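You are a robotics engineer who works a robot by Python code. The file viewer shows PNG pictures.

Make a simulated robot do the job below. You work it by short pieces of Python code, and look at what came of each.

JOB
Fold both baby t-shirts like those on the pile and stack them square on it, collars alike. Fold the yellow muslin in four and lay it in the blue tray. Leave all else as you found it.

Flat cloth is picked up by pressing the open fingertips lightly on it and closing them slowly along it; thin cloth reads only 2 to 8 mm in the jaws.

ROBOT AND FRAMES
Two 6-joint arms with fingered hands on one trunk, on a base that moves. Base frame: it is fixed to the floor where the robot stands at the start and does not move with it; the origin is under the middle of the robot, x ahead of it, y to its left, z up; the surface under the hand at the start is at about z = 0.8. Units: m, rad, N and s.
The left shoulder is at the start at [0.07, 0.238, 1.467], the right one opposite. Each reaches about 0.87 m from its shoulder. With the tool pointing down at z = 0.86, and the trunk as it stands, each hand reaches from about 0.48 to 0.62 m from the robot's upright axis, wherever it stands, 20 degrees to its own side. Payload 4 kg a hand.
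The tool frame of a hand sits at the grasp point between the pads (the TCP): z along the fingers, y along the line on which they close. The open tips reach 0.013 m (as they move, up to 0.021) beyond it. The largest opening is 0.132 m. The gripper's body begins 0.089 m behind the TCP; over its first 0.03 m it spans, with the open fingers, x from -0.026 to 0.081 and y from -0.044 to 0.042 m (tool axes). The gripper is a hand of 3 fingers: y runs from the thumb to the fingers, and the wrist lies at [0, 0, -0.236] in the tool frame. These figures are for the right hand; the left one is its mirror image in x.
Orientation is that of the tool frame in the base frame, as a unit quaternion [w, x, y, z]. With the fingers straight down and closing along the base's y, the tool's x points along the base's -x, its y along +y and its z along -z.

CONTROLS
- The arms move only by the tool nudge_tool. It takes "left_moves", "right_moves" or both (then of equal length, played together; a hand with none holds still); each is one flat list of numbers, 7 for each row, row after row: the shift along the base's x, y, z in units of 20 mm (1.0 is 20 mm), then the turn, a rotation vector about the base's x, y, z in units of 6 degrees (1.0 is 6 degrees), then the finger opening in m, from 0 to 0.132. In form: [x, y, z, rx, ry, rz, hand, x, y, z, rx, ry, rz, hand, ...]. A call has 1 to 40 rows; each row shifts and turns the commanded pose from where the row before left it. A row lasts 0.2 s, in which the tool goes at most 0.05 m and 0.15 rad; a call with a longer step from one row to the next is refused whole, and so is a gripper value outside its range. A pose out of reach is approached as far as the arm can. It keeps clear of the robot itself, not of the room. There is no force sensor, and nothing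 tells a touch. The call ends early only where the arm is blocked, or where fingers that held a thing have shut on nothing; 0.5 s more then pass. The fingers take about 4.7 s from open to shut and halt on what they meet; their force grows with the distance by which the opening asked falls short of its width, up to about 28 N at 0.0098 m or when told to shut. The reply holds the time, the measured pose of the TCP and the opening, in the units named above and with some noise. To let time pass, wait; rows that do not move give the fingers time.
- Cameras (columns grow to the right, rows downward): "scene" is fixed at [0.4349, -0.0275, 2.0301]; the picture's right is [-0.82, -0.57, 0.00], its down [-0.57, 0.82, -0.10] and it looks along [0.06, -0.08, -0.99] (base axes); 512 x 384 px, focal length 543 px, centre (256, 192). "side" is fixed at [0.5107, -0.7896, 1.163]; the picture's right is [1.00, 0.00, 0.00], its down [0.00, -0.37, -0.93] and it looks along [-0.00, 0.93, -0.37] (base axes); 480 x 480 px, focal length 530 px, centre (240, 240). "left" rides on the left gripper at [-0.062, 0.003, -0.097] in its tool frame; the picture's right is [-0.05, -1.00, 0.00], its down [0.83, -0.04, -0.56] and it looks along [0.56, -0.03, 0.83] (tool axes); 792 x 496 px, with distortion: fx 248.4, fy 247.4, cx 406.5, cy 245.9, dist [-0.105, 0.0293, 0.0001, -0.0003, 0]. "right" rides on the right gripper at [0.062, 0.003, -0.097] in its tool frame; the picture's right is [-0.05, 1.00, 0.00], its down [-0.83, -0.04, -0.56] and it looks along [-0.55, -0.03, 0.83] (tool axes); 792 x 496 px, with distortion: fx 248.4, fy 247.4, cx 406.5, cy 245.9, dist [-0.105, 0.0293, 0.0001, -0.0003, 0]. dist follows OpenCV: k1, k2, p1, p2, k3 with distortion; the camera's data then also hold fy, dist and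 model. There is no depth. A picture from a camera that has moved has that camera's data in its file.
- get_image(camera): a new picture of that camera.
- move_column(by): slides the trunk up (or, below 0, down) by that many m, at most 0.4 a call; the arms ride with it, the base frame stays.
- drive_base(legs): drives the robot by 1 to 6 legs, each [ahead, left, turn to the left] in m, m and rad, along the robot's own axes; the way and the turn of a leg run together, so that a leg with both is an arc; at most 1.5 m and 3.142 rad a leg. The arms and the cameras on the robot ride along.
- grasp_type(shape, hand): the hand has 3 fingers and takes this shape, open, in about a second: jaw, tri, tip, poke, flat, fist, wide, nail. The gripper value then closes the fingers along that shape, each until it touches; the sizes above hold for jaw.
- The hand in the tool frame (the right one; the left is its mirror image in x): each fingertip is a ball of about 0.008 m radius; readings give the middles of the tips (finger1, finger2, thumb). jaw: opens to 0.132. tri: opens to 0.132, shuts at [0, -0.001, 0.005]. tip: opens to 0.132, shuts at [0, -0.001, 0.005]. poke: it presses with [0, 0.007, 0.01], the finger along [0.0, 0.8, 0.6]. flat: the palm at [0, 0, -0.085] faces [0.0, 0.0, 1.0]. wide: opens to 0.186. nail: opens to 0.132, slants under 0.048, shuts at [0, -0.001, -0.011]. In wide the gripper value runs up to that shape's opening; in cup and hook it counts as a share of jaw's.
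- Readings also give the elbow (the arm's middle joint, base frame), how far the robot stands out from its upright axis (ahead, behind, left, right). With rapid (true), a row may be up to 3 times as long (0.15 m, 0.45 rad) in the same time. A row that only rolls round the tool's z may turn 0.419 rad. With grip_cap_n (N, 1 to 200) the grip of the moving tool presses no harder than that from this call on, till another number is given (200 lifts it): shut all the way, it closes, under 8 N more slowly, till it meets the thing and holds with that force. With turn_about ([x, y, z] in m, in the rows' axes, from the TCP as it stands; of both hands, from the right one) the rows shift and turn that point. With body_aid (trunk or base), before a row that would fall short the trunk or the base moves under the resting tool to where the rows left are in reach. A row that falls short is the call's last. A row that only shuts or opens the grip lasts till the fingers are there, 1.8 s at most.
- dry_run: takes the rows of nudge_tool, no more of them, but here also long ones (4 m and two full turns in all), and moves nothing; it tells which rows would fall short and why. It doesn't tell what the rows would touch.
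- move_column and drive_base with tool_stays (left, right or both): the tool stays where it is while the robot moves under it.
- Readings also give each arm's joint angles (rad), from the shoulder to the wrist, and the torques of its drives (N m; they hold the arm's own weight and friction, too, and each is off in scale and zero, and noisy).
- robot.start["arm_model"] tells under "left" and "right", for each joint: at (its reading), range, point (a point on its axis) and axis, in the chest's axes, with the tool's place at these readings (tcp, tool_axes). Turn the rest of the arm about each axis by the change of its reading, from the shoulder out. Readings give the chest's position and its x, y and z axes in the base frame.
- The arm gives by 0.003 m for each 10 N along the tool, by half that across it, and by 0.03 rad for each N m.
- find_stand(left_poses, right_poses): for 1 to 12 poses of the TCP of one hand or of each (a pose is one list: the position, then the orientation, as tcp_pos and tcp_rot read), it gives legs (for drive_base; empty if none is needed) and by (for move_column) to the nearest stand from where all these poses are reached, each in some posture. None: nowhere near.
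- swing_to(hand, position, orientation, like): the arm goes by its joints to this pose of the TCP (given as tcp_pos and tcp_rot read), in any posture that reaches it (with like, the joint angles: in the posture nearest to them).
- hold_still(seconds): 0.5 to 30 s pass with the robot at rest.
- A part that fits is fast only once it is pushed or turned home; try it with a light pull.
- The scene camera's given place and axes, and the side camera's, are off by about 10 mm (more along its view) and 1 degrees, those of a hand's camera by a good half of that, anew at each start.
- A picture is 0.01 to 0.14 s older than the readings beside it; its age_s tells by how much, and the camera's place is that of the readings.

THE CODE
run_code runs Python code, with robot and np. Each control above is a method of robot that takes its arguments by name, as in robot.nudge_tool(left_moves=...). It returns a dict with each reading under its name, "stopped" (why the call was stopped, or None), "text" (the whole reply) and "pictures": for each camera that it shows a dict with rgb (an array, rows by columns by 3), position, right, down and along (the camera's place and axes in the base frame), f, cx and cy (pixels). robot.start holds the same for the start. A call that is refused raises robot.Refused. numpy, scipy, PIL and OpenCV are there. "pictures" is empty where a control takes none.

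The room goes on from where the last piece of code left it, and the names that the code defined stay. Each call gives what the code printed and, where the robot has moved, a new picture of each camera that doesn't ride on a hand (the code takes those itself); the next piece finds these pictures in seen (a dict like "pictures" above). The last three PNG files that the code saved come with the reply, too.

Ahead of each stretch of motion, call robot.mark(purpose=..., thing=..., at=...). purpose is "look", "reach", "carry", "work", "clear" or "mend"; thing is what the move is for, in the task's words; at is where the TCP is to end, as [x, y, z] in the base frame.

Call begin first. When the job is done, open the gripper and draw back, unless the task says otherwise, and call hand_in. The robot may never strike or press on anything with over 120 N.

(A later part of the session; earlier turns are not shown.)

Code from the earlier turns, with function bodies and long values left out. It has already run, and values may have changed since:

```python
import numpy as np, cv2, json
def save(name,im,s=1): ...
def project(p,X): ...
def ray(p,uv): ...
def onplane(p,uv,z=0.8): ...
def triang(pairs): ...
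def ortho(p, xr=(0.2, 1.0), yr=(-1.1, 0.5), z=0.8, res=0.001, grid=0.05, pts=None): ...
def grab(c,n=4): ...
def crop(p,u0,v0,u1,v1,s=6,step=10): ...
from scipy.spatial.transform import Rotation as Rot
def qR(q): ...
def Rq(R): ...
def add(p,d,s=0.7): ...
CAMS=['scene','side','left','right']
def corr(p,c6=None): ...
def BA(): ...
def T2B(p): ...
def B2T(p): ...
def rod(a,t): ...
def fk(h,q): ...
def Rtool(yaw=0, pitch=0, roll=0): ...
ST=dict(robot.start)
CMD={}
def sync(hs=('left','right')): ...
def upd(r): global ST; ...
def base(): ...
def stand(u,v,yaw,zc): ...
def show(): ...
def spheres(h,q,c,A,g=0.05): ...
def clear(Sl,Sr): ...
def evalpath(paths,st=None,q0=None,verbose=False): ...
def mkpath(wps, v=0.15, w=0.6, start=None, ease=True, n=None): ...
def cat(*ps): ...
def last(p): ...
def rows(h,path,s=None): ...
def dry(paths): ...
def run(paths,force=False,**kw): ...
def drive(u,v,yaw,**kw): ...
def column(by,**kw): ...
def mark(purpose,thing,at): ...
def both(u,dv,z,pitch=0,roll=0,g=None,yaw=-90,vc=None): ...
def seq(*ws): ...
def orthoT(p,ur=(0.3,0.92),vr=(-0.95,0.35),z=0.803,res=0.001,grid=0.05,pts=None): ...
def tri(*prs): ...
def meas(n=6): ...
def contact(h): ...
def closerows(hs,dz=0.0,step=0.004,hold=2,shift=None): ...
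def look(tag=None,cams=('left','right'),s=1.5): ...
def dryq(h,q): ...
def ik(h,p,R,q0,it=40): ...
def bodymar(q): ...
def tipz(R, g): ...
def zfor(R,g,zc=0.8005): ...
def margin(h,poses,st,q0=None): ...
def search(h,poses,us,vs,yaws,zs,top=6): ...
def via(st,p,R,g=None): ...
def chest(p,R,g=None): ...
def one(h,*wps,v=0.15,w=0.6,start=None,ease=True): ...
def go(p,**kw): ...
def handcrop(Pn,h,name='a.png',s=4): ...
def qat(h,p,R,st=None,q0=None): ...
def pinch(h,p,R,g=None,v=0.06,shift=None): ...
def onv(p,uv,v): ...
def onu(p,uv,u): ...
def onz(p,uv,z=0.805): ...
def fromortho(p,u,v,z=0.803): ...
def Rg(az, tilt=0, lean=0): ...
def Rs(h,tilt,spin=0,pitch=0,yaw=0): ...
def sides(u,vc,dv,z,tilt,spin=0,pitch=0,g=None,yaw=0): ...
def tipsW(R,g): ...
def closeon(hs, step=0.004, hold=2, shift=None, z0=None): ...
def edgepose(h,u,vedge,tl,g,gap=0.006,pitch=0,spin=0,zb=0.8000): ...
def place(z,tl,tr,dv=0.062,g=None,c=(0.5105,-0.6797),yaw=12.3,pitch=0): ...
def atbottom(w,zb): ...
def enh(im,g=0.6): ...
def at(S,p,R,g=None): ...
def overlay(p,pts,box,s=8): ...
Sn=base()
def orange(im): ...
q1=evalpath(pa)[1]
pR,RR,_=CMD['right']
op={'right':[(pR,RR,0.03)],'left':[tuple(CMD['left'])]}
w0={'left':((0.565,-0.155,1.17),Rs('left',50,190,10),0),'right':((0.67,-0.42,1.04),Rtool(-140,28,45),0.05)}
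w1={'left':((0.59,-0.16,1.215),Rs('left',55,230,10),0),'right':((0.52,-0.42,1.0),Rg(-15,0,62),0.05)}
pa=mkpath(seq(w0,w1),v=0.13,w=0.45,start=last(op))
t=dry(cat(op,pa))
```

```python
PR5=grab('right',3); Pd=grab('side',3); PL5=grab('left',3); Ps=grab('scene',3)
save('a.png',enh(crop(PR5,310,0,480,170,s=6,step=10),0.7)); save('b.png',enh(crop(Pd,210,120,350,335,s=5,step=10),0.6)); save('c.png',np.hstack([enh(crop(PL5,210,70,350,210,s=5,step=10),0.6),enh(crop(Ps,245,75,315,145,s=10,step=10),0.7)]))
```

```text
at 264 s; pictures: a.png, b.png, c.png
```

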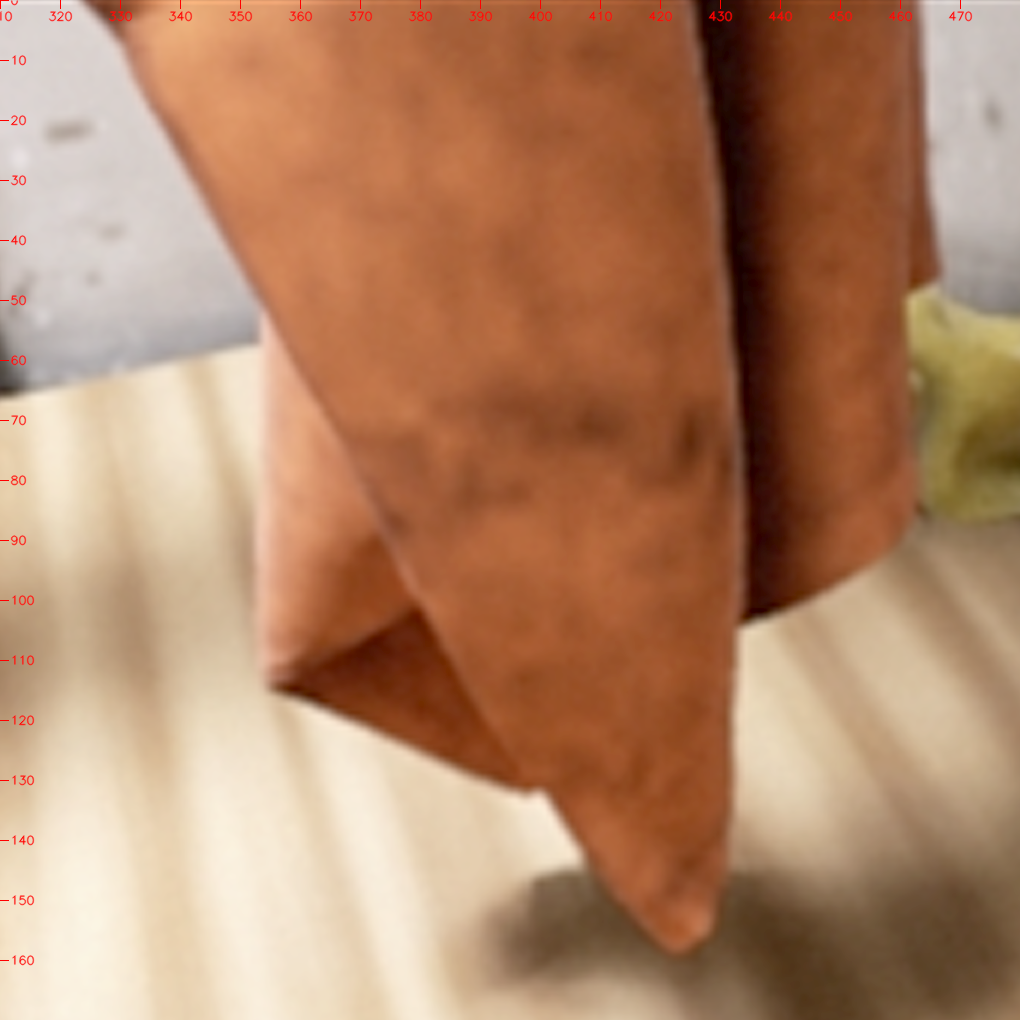

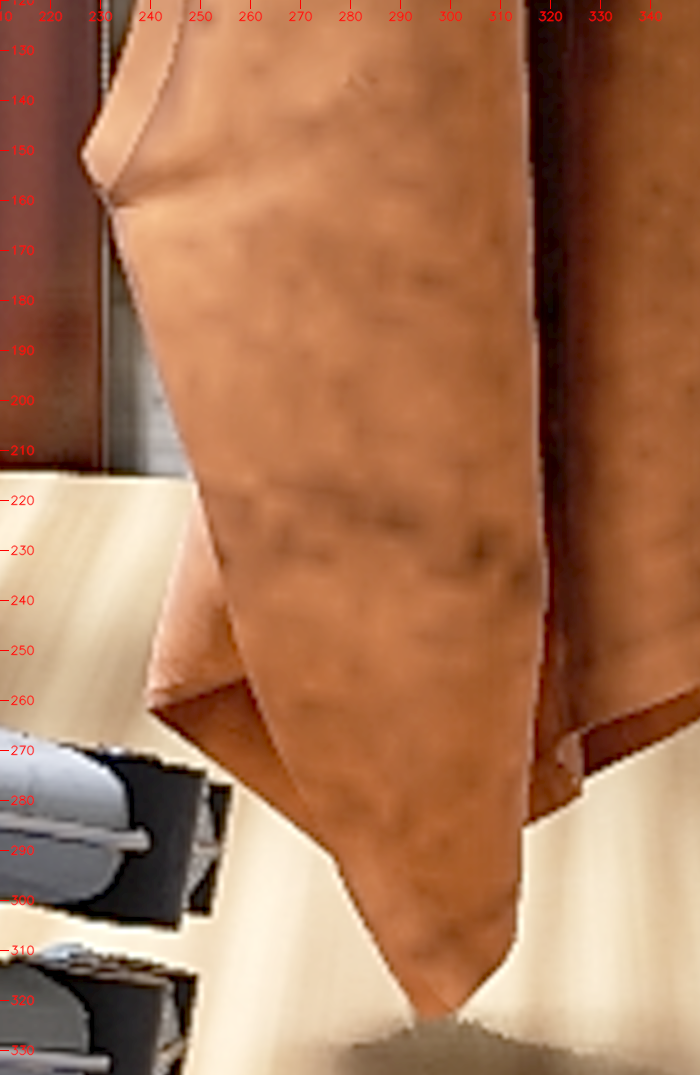

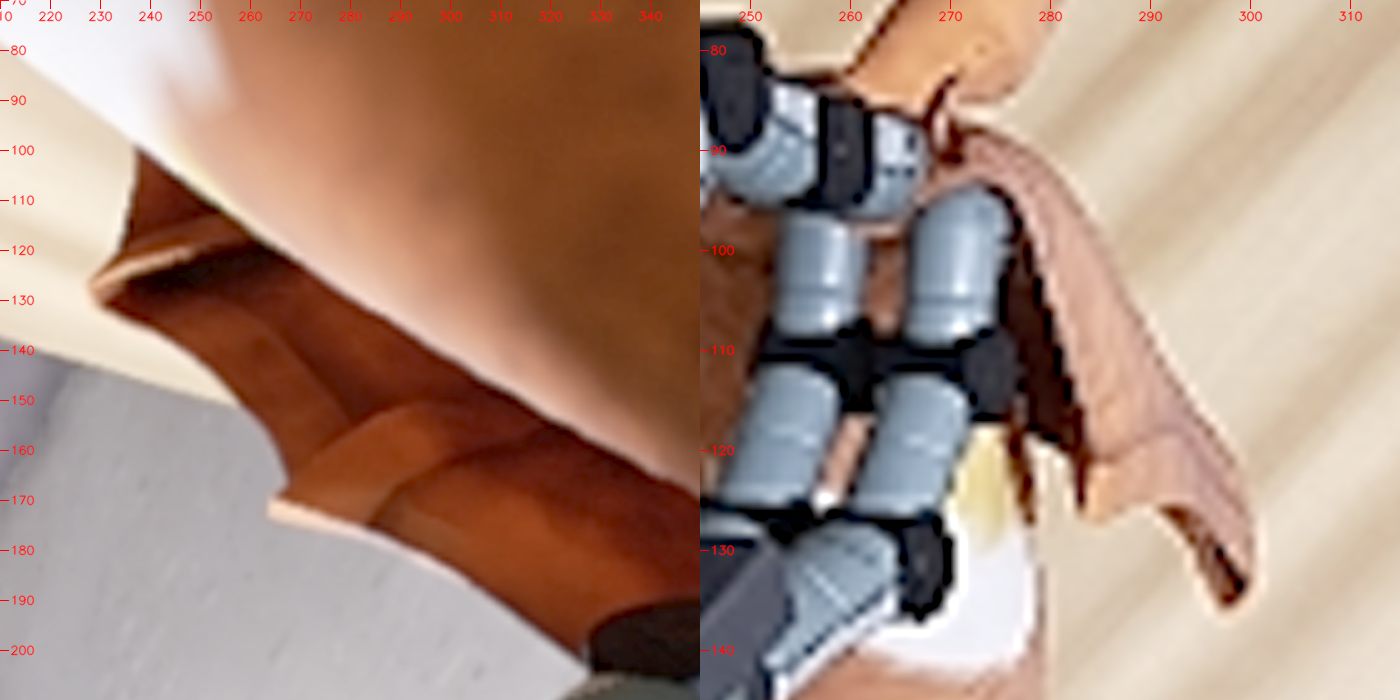

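```python
print('neck1',tri((Pd,(226,151)),(PL5,(229,129))),tri((Pd,(226,151)),(Ps,(297.5,135.5))))
print('neck base',tri((Pd,(232,161)),(PR5,(329,4))))
print('cuff tip',tri((Pd,(297,326)),(PR5,(422.5,159))))
print('dark spot',tri((Pd,(306,230)),(PR5,(425,73))),tri((Pd,(289,224)),(PR5,(408,71))),tri((Pd,(266,229)),(PR5,(386,81))))
print('H1?',tri((Pd,(240,262)),(PR5,(355,114))))
# shoulder edge: intersect the silhouettes
def edgept(uv_side,pts_r):
    best=None
    for t in np.linspace(0,1,200):
        k=t*(len(pts_r)-1); i=min(int(k),len(pts_r)-2); uv=np.array(pts_r[i])*(1-(k-i))+np.array(pts_r[i+1])*(k-i)
        X,r=tri((Pd,uv_side),(PR5,uv))
        if best is None or r[0]<best[1]: best=(X,r[0],uv)
    return best
er=[(329,5),(353,50),(370,80),(380,100),(400,131)]
for uv in[(238,180),(246,205),(251,222),(256,242),(266,268)]: print(uv,edgept(uv,er),onu(Pd,uv,0.53))
```

```text
neck1 (array([ 0.5187, -0.1889,  1.0443]), array([0.0013, 0.0013])) (array([ 0.5191, -0.188 ,  1.0448]), array([0.0016, 0.0016]))
neck base (array([ 0.5256, -0.2018,  1.0367]), array([0.001, 0.001]))
cuff tip (array([ 0.5978, -0.2311,  0.8687]), array([0.0009, 0.0009]))
dark spot (array([ 0.6025, -0.2254,  0.9756]), array([0.0005, 0.0005])) (array([ 0.5854, -0.2239,  0.9803]), array([0.0008, 0.0008])) (array([ 0.5625, -0.2216,  0.9734]), array([0.0004, 0.0004]))
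H1? (array([ 0.527 , -0.1474,  0.9019]), array([0.0004, 0.0004]))
(238, 180) (array([ 0.5313, -0.199 ,  1.0175]), np.float64(0.0), array([341.06030151,  27.61306533])) [ 0.53   -0.1889  1.0147]
(246, 205) (array([ 0.5401, -0.2027,  0.9922]), np.float64(0.0), array([357.18592965,  57.38693467])) [ 0.53   -0.1112  0.9622]
(251, 222) (array([ 0.5462, -0.2093,  0.9763]), np.float64(0.0001), array([367.43718593,  75.47738693])) [ 0.53   -0.048   0.9176]
(256, 242) (array([ 0.5525, -0.2183,  0.9578]), np.float64(0.0), array([377.93969849,  95.87939698])) [0.53   0.0326 0.856 ]
(266, 268) (array([ 0.5637, -0.2236,  0.9315]), np.float64(0.0001), array([391.95979899, 118.53768844])) [0.53   0.2732 0.7014]
at 264 s; pictures: none, as the robot has not moved
```

```python
pg=np.array([0.564,-0.219,0.978])
for hd in(25,35,45,55):
    for ln in(70,85,95):
        R=Rg(hd-90,0,ln); print(hd,ln,qat('right',pg,R),qat('right',pg-R[:,2]*0.05,R)[1:])
```

```text
25 70 (array([-0.12, -0.4 ,  0.  ,  1.53,  0.59, -0.44,  0.39]), 0.0421, -0.39) (0.0553, -0.46)
25 85 (array([-0.1 , -0.39,  0.  ,  1.33,  1.73, -0.4 , -0.64]), 0.0, -0.37) (0.0, -0.44)
25 95 (array([-0.02, -0.34,  0.  ,  1.12,  2.27, -0.59, -1.13]), 0.0, -0.3) (0.0001, -0.33)
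35 70 (array([-0.06, -0.37,  0.  ,  1.52,  0.74, -0.62,  0.31]), 0.0, -0.34) (0.0, -0.38)
35 85 (array([-0.04, -0.3 ,  0.  ,  1.32,  1.56, -0.55, -0.4 ]), 0.0, -0.26) (0.0, -0.28)
35 95 (array([ 0.02, -0.26,  0.  ,  1.11,  2.05, -0.69, -0.85]), 0.0002, -0.2) (0.0001, -0.2)
45 70 (array([ 0.01, -0.28,  0.  ,  1.47,  0.88, -0.78,  0.25]), 0.0, -0.22) (0.0, -0.2)
45 85 (array([ 0.03, -0.21,  0.  ,  1.27,  1.52, -0.72, -0.3 ]), 0.0001, -0.15) (0.0, -0.13)
45 95 (array([ 0.1 , -0.19,  0.  ,  1.05,  1.93, -0.83, -0.68]), 0.0, -0.1) (0.0, -0.09)
55 70 (array([ 0.11, -0.19,  0.  ,  1.38,  1.  , -0.93,  0.17]), 0.0, -0.11) (0.0, -0.06)
55 85 (array([ 0.13, -0.14,  0.  ,  1.16,  1.53, -0.9 , -0.27]), 0.0, -0.05) (0.0, -0.01)
55 95 (array([ 0.21, -0.13,  0.  ,  0.93,  1.86, -0.99, -0.59]), 0.0001, -0.01) (0.0, 0.03)
at 264 s; pictures: none, as the robot has not moved
```

```python
Rz=lambda d: Rot.from_euler('z',d,degrees=True).as_matrix()
pl0,Rl0,_=CMD['left']; off=pg-pl0; out=[]
for du in(0,0.04,0.08,0.12):
  for dv in(0,-0.04,-0.08,-0.12):
    for yw in(0,15,30):
      for tl in(55,70):
        Rl=Rs('left',tl,232,10,yw); p=pl0+[du,dv,0]
        ml=margin('left',[(p,Rl)],Sn,ST['left_joint angles'])
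        if ml<0.02: continue
        g=p+Rz(yw*0.7)@off
        for hd in(15,25,35,45,55):
            R=Rg(hd-90,0,85); m=margin('right',[(g,R),(g-R[:,2]*0.04,R)],Sn,ST['right_joint angles'])
            if m>0.0: out.append((hd-(-20+0.7*yw),du,dv,yw,tl,hd,round(float(ml),2),round(float(m),2))); break
out.sort()
for o in out[:16]: print(o)
```

```text
(24.0, 0.12, -0.12, 30, 70, 25, 0.07, 0.09)
(24.0, 0.12, -0.08, 30, 70, 25, 0.07, 0.01)
(34.0, 0.12, -0.04, 30, 70, 35, 0.08, 0.05)
(34.5, 0.08, -0.12, 15, 55, 25, 0.08, 0.02)
(34.5, 0.08, -0.12, 15, 70, 25, 0.14, 0.02)
(34.5, 0.12, -0.12, 15, 55, 25, 0.13, 0.07)
(34.5, 0.12, -0.12, 15, 70, 25, 0.19, 0.07)
(44.5, 0.04, -0.12, 15, 70, 35, 0.08, 0.08)
(44.5, 0.08, -0.08, 15, 55, 35, 0.09, 0.05)
(44.5, 0.08, -0.08, 15, 70, 35, 0.23, 0.05)
(44.5, 0.12, -0.08, 15, 55, 35, 0.17, 0.11)
(44.5, 0.12, -0.08, 15, 70, 35, 0.26, 0.11)
(44.5, 0.12, -0.04, 15, 55, 35, 0.19, 0.03)
(44.5, 0.12, -0.04, 15, 70, 35, 0.33, 0.03)
(54.5, 0, -0.08, 15, 70, 45, 0.08, 0.05)
(54.5, 0.04, -0.08, 15, 55, 45, 0.03, 0.1)
at 264 s; pictures: none, as the robot has not moved
```

```python
pL=np.array([0.71,-0.255,1.215]); RL=Rs('left',66,232,10,24)
g=pL+Rz(17)@off; R=Rg(32-90,0,85)
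pa=mkpath({'left':[(pL,RL,0)],'right':[(g-R[:,2]*0.085,R,0.05)]},v=0.07,w=0.3)
print(len(pa['left']),evalpath(pa)); t=dry(pa); print(t)
if t.startswith('every'):
    mark('reach','orange baby t-shirt (other shoulder)',g)
    run(pa); robot.hold_still(seconds=2); show()
    PR5=grab('right',1); Pd=grab('side',1); Ps=grab('scene',1)
    save('a.png',enh(PR5['rgb'],0.7),1.7); save('b.png',enh(Pd['rgb'],0.7),2); save('c.png',enh(crop(Ps,210,0,340,130,s=7,step=10),0.7))
```

```text
16 ({'err': np.float64(0.0002), 'marL': np.float64(0.11), 'marR': np.float64(0.11), 'dq': np.float64(0.08), 'arms': np.float64(0.231), 'wall': np.float64(0.148), 'table': np.float64(0.137)}, {'left': array([ 0.78292928, -0.1301999 ,  0.        ,  1.1772825 ,  0.85825158,
       -1.28142773,  2.88758016]), 'right': array([ 0.1227288 ,  0.01889752,  0.        ,  1.21957025,  1.78951152,
       -0.56937306, -0.29004127])})
every row is in reach
left fingertips at the last pose, as now bent (base frame): [[0.679, -0.332, 1.203], [0.663, -0.345, 1.216], [0.679, -0.337, 1.218]]
right fingertips at the last pose, as now bent (base frame): [[0.604, -0.463, 0.997], [0.602, -0.463, 0.973], [0.574, -0.403, 0.985]]
rows 16 {'err': np.float64(0.0002), 'marL': np.float64(0.11), 'marR': np.float64(0.11), 'dq': np.float64(0.08), 'arms': np.float64(0.231), 'wall': np.float64(0.148), 'table': np.float64(0.137)}
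t 268.1 chest [-0.006 -0.245  1.421] yaw 0.3 travel [-0.867, 0.073] out [0.75, 0.26, 0.3, 0.3]
left [ 0.7094 -0.2557  1.2154] err [-0.6 -0.7  0.4] rot err 0.003 w 0.0067 tips [[-0.012, 0.0059, 0.002], [0.0121, 0.0073, 0.0032], [0.0004, -0.005, 0.0012]] 
   q [0.775, -0.133, 0.0, 1.201, 0.852, -1.292, 2.897] tau [15.82, -3.27, -0.25, 5.01, 0.88, 0.41, 0.07]
right [ 0.6306 -0.3652  0.9855] err [ 0.1 -1.3  0.1] rot err 0.006 w 0.0477 tips [[0.0123, 0.033, 0.0053], [-0.0113, 0.0316, 0.0053], [0.0004, -0.0337, 0.0055]] 
   q [0.113, 0.023, 0.0, 1.239, 1.777, -0.569, -0.278] tau [9.65, 0.19, -0.3, 6.81, 0.37, -0.26, 0.12]
at 271 s; pictures: scene, side, a.png, b.png, c.png
```

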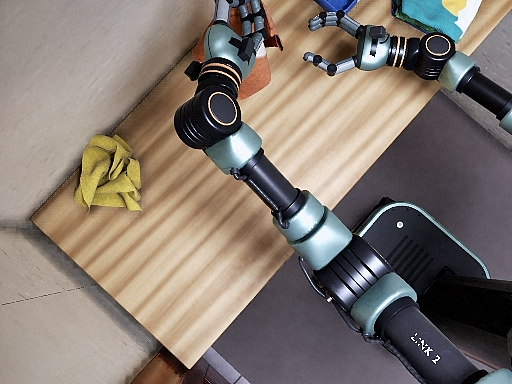

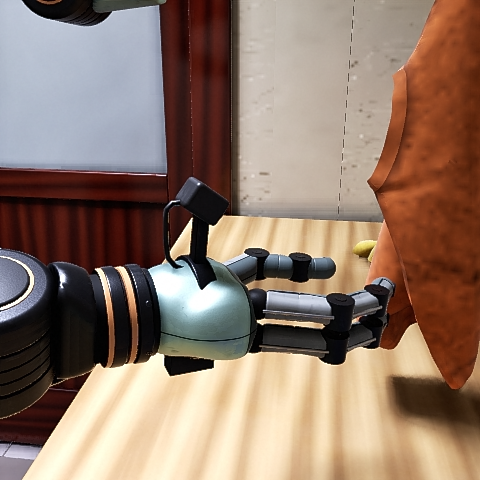

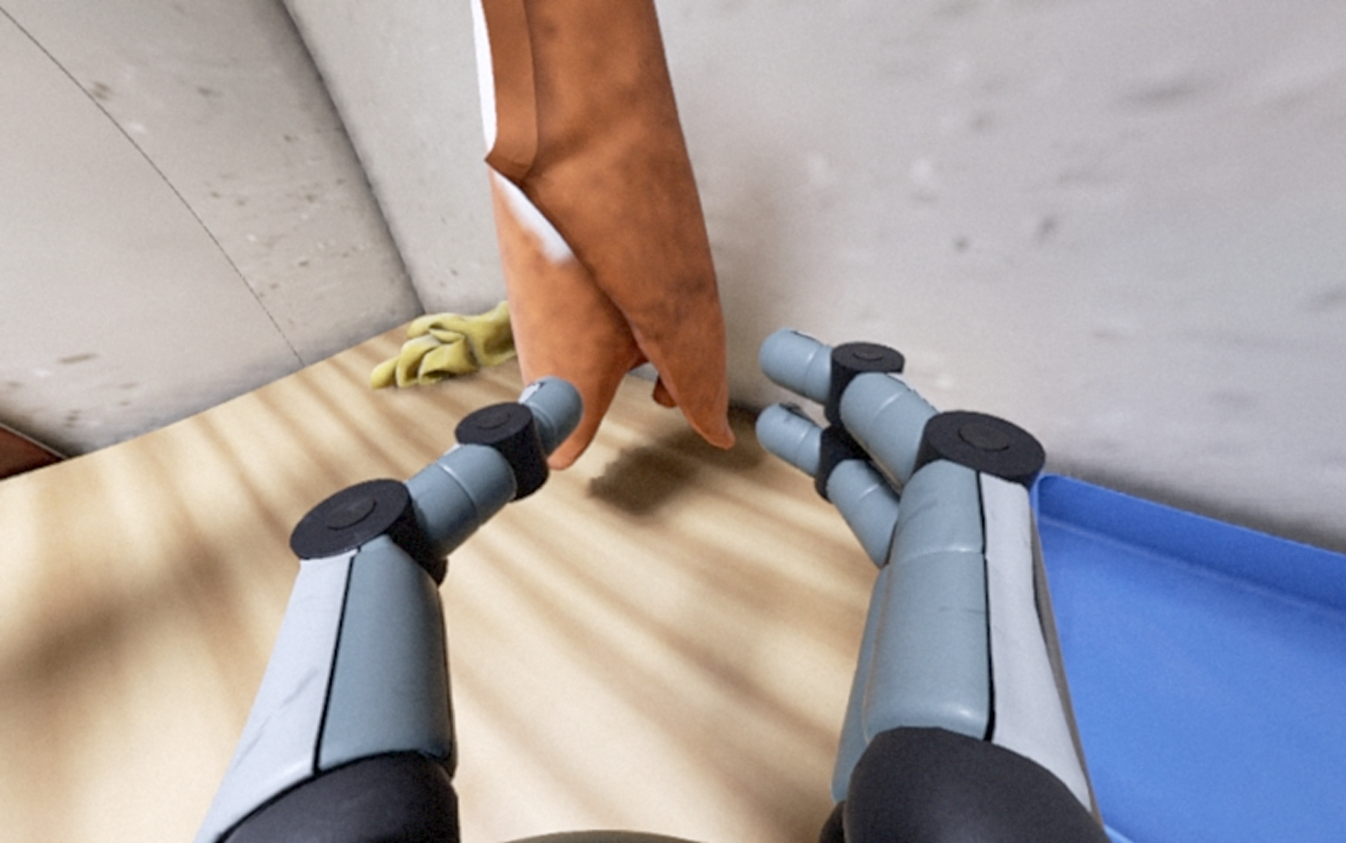

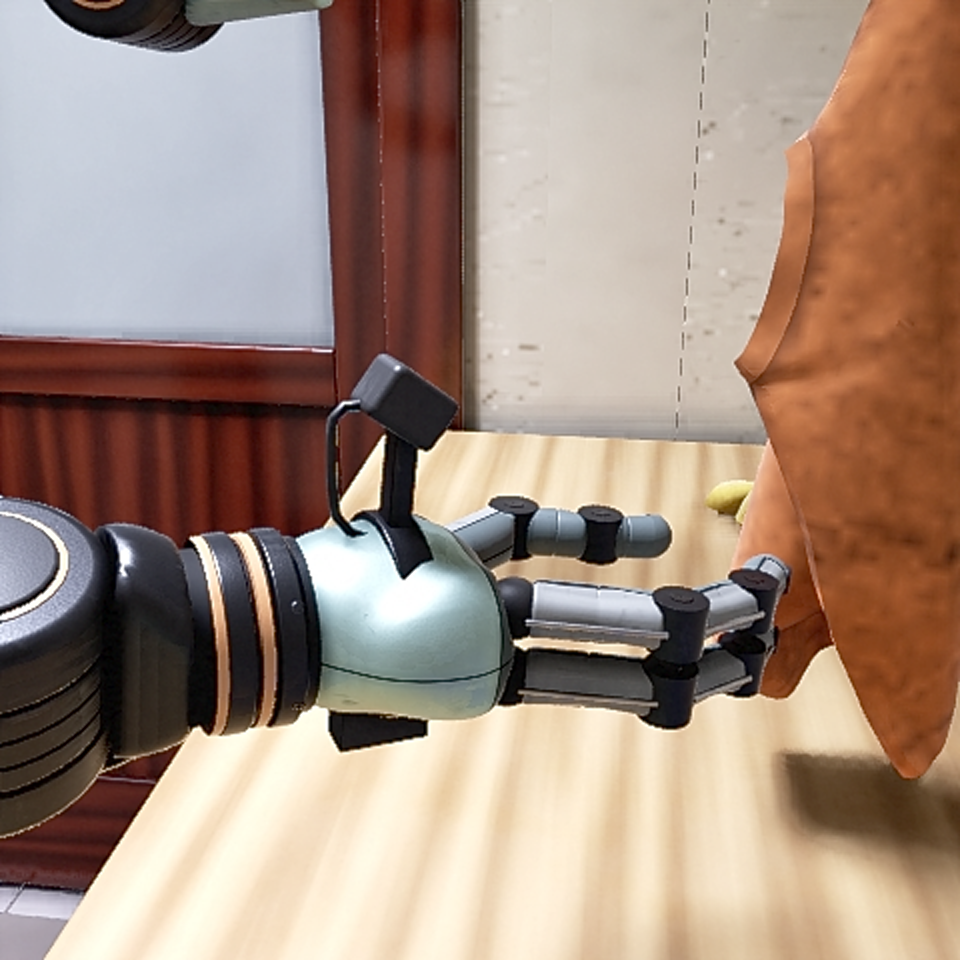

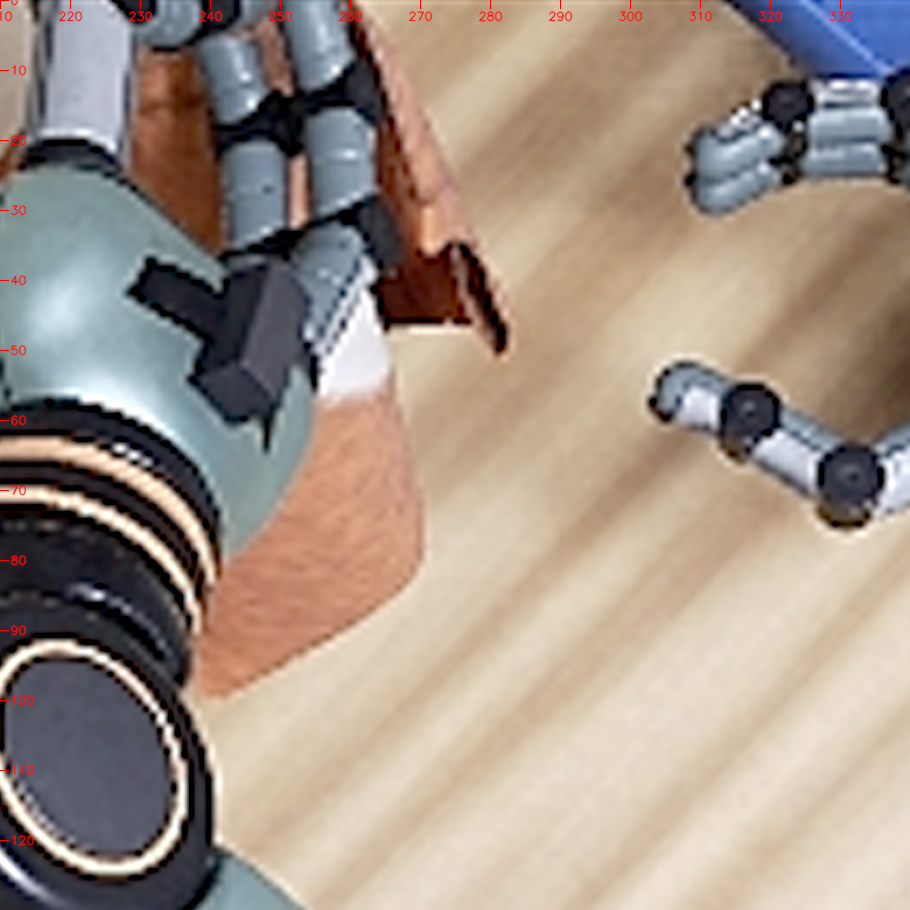

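```python
PR5=grab('right',2); Pd=grab('side',2)
def edgerows(im,rows,x0,x1):
    im=im.astype(float); out=[]
    for y in rows: out.append(im[y,x0:x1])
    return out
save('a.png',enh(crop(PR5,270,70,450,280,s=5,step=10),0.6)); save('b.png',enh(crop(Pd,350,160,480,400,s=4.5,step=10),0.6))
print('neck1',tri((Pd,(367,181)),(PR5,(285.5,93.5))),'base',tri((Pd,(375,193)),(PR5,(305,108))),'cuff',tri((Pd,(456,389)),(PR5,(428,264))))
er=[(305,108),(337,148),(368,188),(380,208),(400,240)]
for uv in[(384,222),(394,250),(401,275),(408,300),(418,325)]: print(uv,edgept(uv,er))
```

```text
neck1 (array([ 0.6497, -0.2895,  1.0453]), array([0.0003, 0.0003])) base (array([ 0.6564, -0.2939,  1.0368]), array([0.0001, 0.0001])) cuff (array([ 0.7354, -0.3271,  0.8735]), array([0.0017, 0.0017]))
(384, 222) (array([ 0.6649, -0.3016,  1.0148]), np.float64(0.0), array([333.94472362, 144.18090452]))
(394, 250) (array([ 0.6745, -0.307 ,  0.9928]), np.float64(0.0001), array([357.09547739, 173.92964824]))
(401, 275) (array([ 0.6815, -0.3124,  0.9729]), np.float64(0.0), array([373.90954774, 197.84924623]))
(408, 300) (array([ 0.689 , -0.3157,  0.9519]), np.float64(0.0001), array([386.73366834, 218.77386935]))
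(418, 325) (array([ 0.7001, -0.3156,  0.9289]), np.float64(0.0001), array([396.7839196 , 234.85427136]))
at 271 s; pictures: a.png, b.png
```

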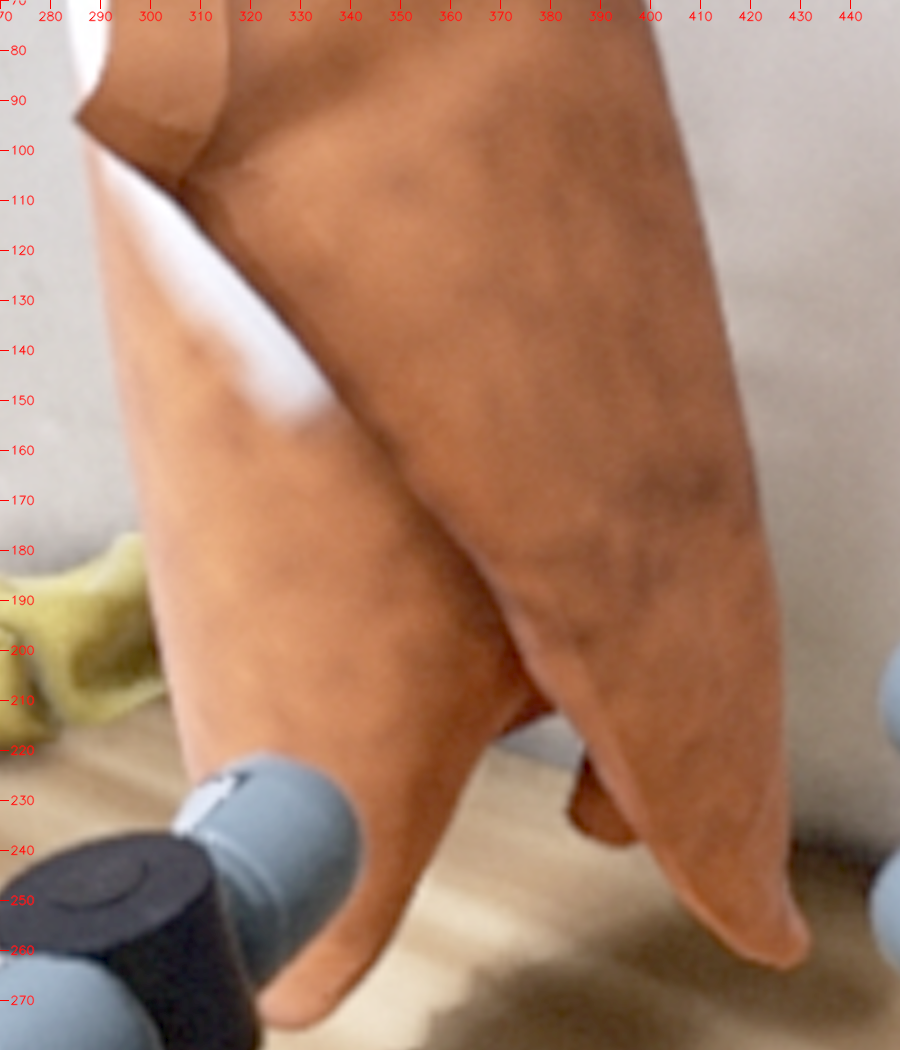

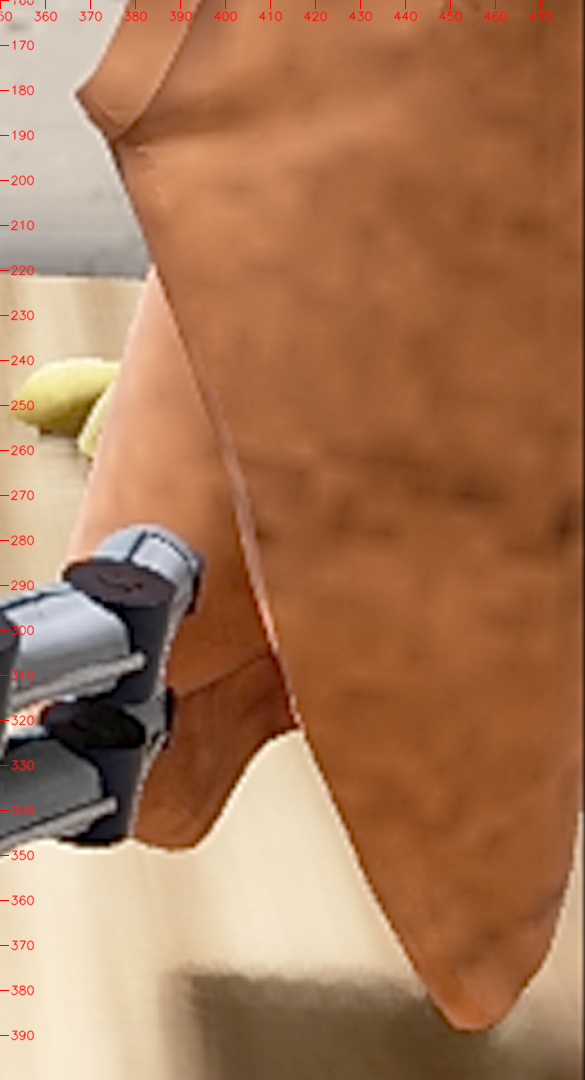

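```python
pg=np.array([0.694,-0.3135,0.975]); R=Rg(28-90,0,86)
pa=one('right',(pg-R[:,2]*0.035,R,0.038),(pg,R,0.036),v=0.08)
go(pa)
PR6=grab('right',1); save('a.png',enh(crop(PR6,250,60,550,340,s=3.2,step=20),0.7))
show()
```

```text
rows 7 {'err': np.float64(0.0), 'marL': np.float64(1.0), 'marR': np.float64(0.05), 'dq': np.float64(0.09), 'arms': np.float64(0.181), 'wall': np.float64(0.152), 'table': np.float64(0.126)}
t 272.6 chest [-0.006 -0.245  1.421] yaw 0.3 travel [-0.867, 0.073] out [0.75, 0.26, 0.3, 0.3]
left [ 0.7103 -0.2551  1.215 ] err [ 0.3 -0.1  0. ] rot err 0.003 w 0.0067 tips [[-0.012, 0.0059, 0.002], [0.0121, 0.0073, 0.0032], [0.0004, -0.005, 0.0012]] 
   q [0.775, -0.133, 0.0, 1.199, 0.853, -1.292, 2.896] tau [15.82, -3.0, -0.32, 4.97, 0.95, 0.33, 0.04]
right [ 0.6946 -0.3152  0.9748] err [ 0.6 -1.7 -0.2] rot err 0.002 w 0.0357 tips [[0.0122, 0.0255, 0.0061], [-0.0117, 0.026, 0.0058], [-0.0005, -0.0266, 0.0042]] 
   q [0.353, -0.098, 0.0, 0.855, 2.047, -0.496, -0.665] tau [11.7, -2.47, -0.51, 6.62, 0.27, -0.46, 0.14]
at 273 s; pictures: scene, side, a.png
```

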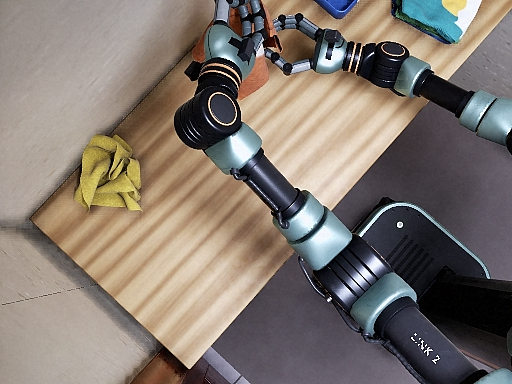

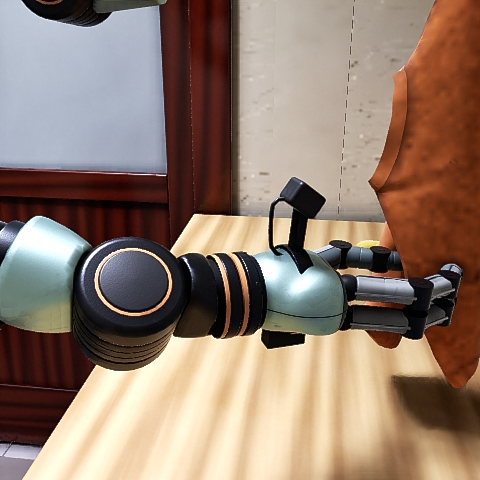

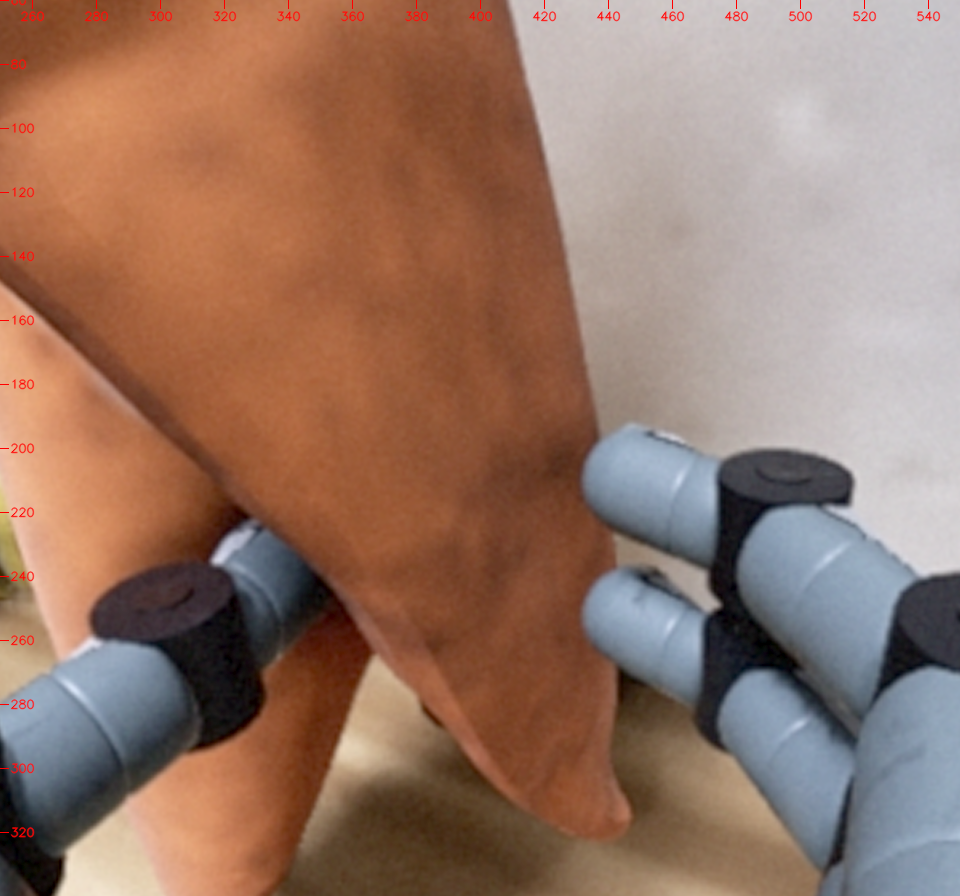

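```python
go(closerows(['right'],step=0.005)); show()
PR6=grab('right',1); save('a.png',enh(crop(PR6,250,60,550,340,s=3.2,step=20),0.7))
VC=-0.245
def hold(u,z,tl,tr,spl,spr,pitch,dv=0.12,g=0,vc=None):
    vc=VC if vc is None else vc
    return {'left':(np.array([u,vc+dv,z]),Rs('left',tl,spl,pitch),g),'right':(np.array([u,vc-dv,z]),Rs('right',tr,spr,pitch),g)}
wm={'left':((0.725,-0.17,1.205),Rs('left',55,232,20,10),0),'right':((0.72,-0.345,1.05),Rg(-30,0,62),0)}
ws=hold(0.76,1.17,42,35,232,90,25)
pa=mkpath(seq(wm,ws),v=0.11,w=0.45); ev,q1=evalpath(pa); print(len(pa['left']),ev); print(dry(pa))
print('sep',np.round([np.linalg.norm(a[0]-b[0]) for a,b in zip(pa['left'],pa['right'])],3))
for u,z,tl,tr,spl,spr,pi_ in[(0.70,1.09,42,35,228,85,22),(0.55,0.95,42,38,215,70,15),(0.425,0.825,42,40,205,60,10),(0.425,0.825,45,45,205,60,0),(0.425,0.825,50,50,205,60,15)]:
    w=hold(u,z,tl,tr,spl,spr,pi_); print(u,z,[qat(h,w[h][0],w[h][1],None,q1[h]) for h in w])
```

```text
rows 10 {'err': np.float64(0.0001), 'marL': np.float64(1.0), 'marR': np.float64(0.07), 'dq': np.float64(0.0), 'arms': np.float64(0.18), 'wall': np.float64(0.151), 'table': np.float64(0.126)}
t 276.1 chest [-0.006 -0.245  1.421] yaw 0.3 travel [-0.867, 0.073] out [0.75, 0.26, 0.3, 0.3]
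left [ 0.7102 -0.2552  1.2148] err [ 0.2 -0.2 -0.2] rot err 0.003 w 0.0067 tips [[-0.012, 0.0059, 0.002], [0.0121, 0.0073, 0.0032], [0.0004, -0.005, 0.0012]] 
   q [0.775, -0.133, 0.0, 1.199, 0.853, -1.29, 2.896] tau [16.47, -2.59, 0.0, 4.31, 0.97, 0.42, 0.03]
right [ 0.6947 -0.3151  0.975 ] err [ 0.7 -1.6 -0. ] rot err 0.002 w 0.0057 tips [[0.0122, 0.0056, 0.0032], [-0.0121, 0.0063, 0.0029], [-0.0006, -0.0049, 0.0]] 
   q [0.354, -0.099, 0.0, 0.855, 2.046, -0.496, -0.663] tau [12.18, -2.5, -0.25, 6.41, 0.32, -0.52, 0.11]
18 {'err': np.float64(0.0002), 'marL': np.float64(0.13), 'marR': np.float64(0.09), 'dq': np.float64(0.24), 'arms': np.float64(0.176), 'wall': np.float64(0.073), 'table': np.float64(0.134)}
every row is in reach
left fingertips at the last pose, as now bent (base frame): [[0.747, -0.206, 1.161], [0.726, -0.217, 1.166], [0.742, -0.216, 1.173]]
right fingertips at the last pose, as now bent (base frame): [[0.717, -0.441, 1.177], [0.721, -0.461, 1.163], [0.709, -0.452, 1.168]]
sep [0.246 0.244 0.242 0.24  0.238 0.237 0.236 0.235 0.233 0.232 0.231 0.231
 0.231 0.232 0.233 0.235 0.238 0.24 ]
0.7 1.09 [(array([ 0.85,  0.07,  0.  ,  0.89,  0.8 , -1.44,  2.22]), 0.0001, 0.37), (array([ 0.81,  0.04,  0.  ,  1.01,  0.65, -1.47, -0.18]), 0.0, 0.34)]
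0.55 0.95 [(array([ 0.32,  0.09,  0.  ,  1.32,  0.83, -1.45,  2.03]), 0.0, 0.24), (array([ 0.3 ,  0.08,  0.  ,  1.38,  0.74, -1.46, -0.45]), 0.0002, 0.23)]
0.425 0.825 [(array([ 0.02,  0.09,  0.  ,  1.31,  0.87, -1.29,  1.7 ]), 0.0, 0.14), (array([ 0.  ,  0.09,  0.  ,  1.35,  0.83, -1.28, -0.8 ]), 0.0, 0.14)]
0.425 0.825 [(array([ 0.13,  0.1 ,  0.  ,  1.15,  0.9 , -1.4 ,  1.77]), 0.0, 0.19), (array([ 0.12,  0.11,  0.  ,  1.17,  0.91, -1.4 , -0.75]), 0.0002, 0.2)]
0.425 0.825 [(array([ 0.03,  0.13,  0.  ,  1.2 ,  1.1 , -1.24,  1.49]), 0.0001, 0.19), (array([ 0.02,  0.14,  0.  ,  1.21,  1.11, -1.24, -1.04]), 0.0, 0.2)]
at 277 s; pictures: scene, side, a.png
```

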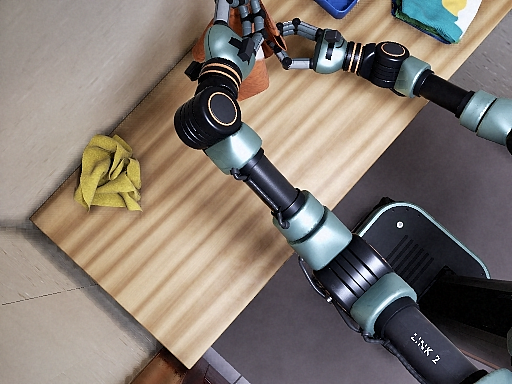

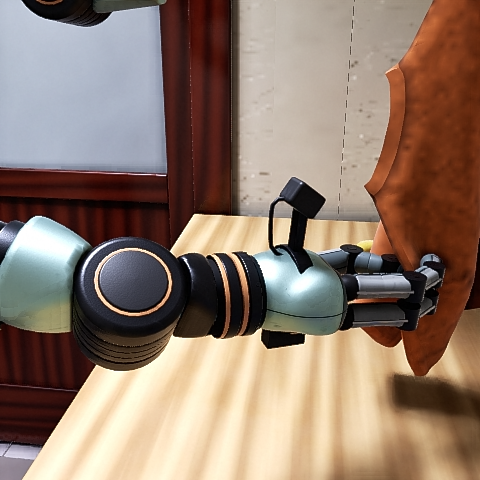

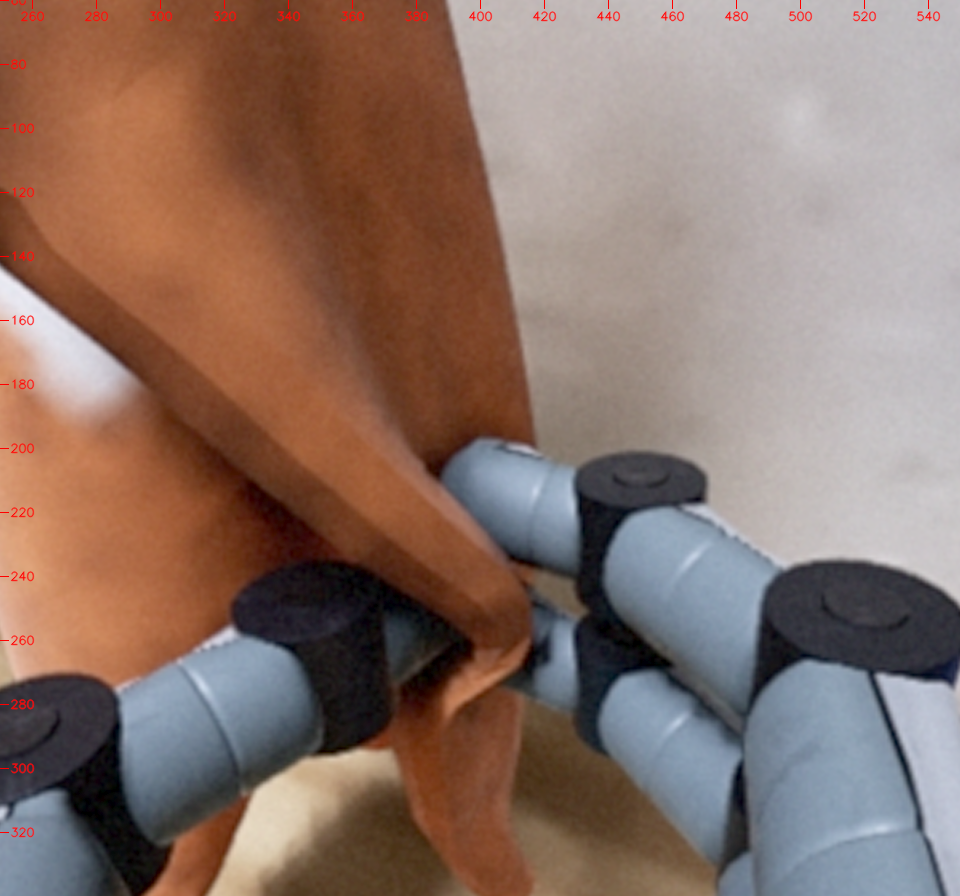

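```python
mark('work','orange baby t-shirt (spread it)',(0.76,-0.365,1.17))
go(pa); show()
Pn={c:grab(c,1) for c in CAMS}; save('a.png',np.vstack([enh(Pn[c]['rgb'],0.7) for c in('left','right')]),1.5); save('b.png',enh(crop(Pn['scene'],130,0,340,160,s=5,step=20),0.7))
```

```text
rows 18 {'err': np.float64(0.0002), 'marL': np.float64(0.13), 'marR': np.float64(0.09), 'dq': np.float64(0.24), 'arms': np.float64(0.176), 'wall': np.float64(0.073), 'table': np.float64(0.134)}
t 281.5 chest [-0.005 -0.245  1.421] yaw 0.3 travel [-0.867, 0.073] out [0.81, 0.26, 0.33, 0.32]
left [ 0.7616 -0.1252  1.1699] err [ 1.6 -0.2 -0.1] rot err 0.004 w 0.0067 tips [[-0.012, 0.0059, 0.002], [0.0121, 0.0073, 0.0032], [0.0004, -0.005, 0.0012]] 
   q [1.189, 0.059, 0.0, 0.483, 0.803, -1.365, 2.206] tau [18.99, 0.96, -0.07, 4.88, 0.73, 0.16, 0.0]
right [ 0.7604 -0.366   1.1693] err [ 0.4 -1.  -0.7] rot err 0.005 w 0.0044 tips [[0.0124, 0.006, 0.0044], [-0.0121, 0.0063, 0.0029], [-0.0001, -0.0049, 0.0]] 
   q [1.093, 0.042, 0.0, 0.721, 0.653, -1.421, -0.134] tau [20.43, -0.26, -0.55, 6.17, 0.53, 0.37, 0.03]
at 282 s; pictures: scene, side, a.png, b.png
```

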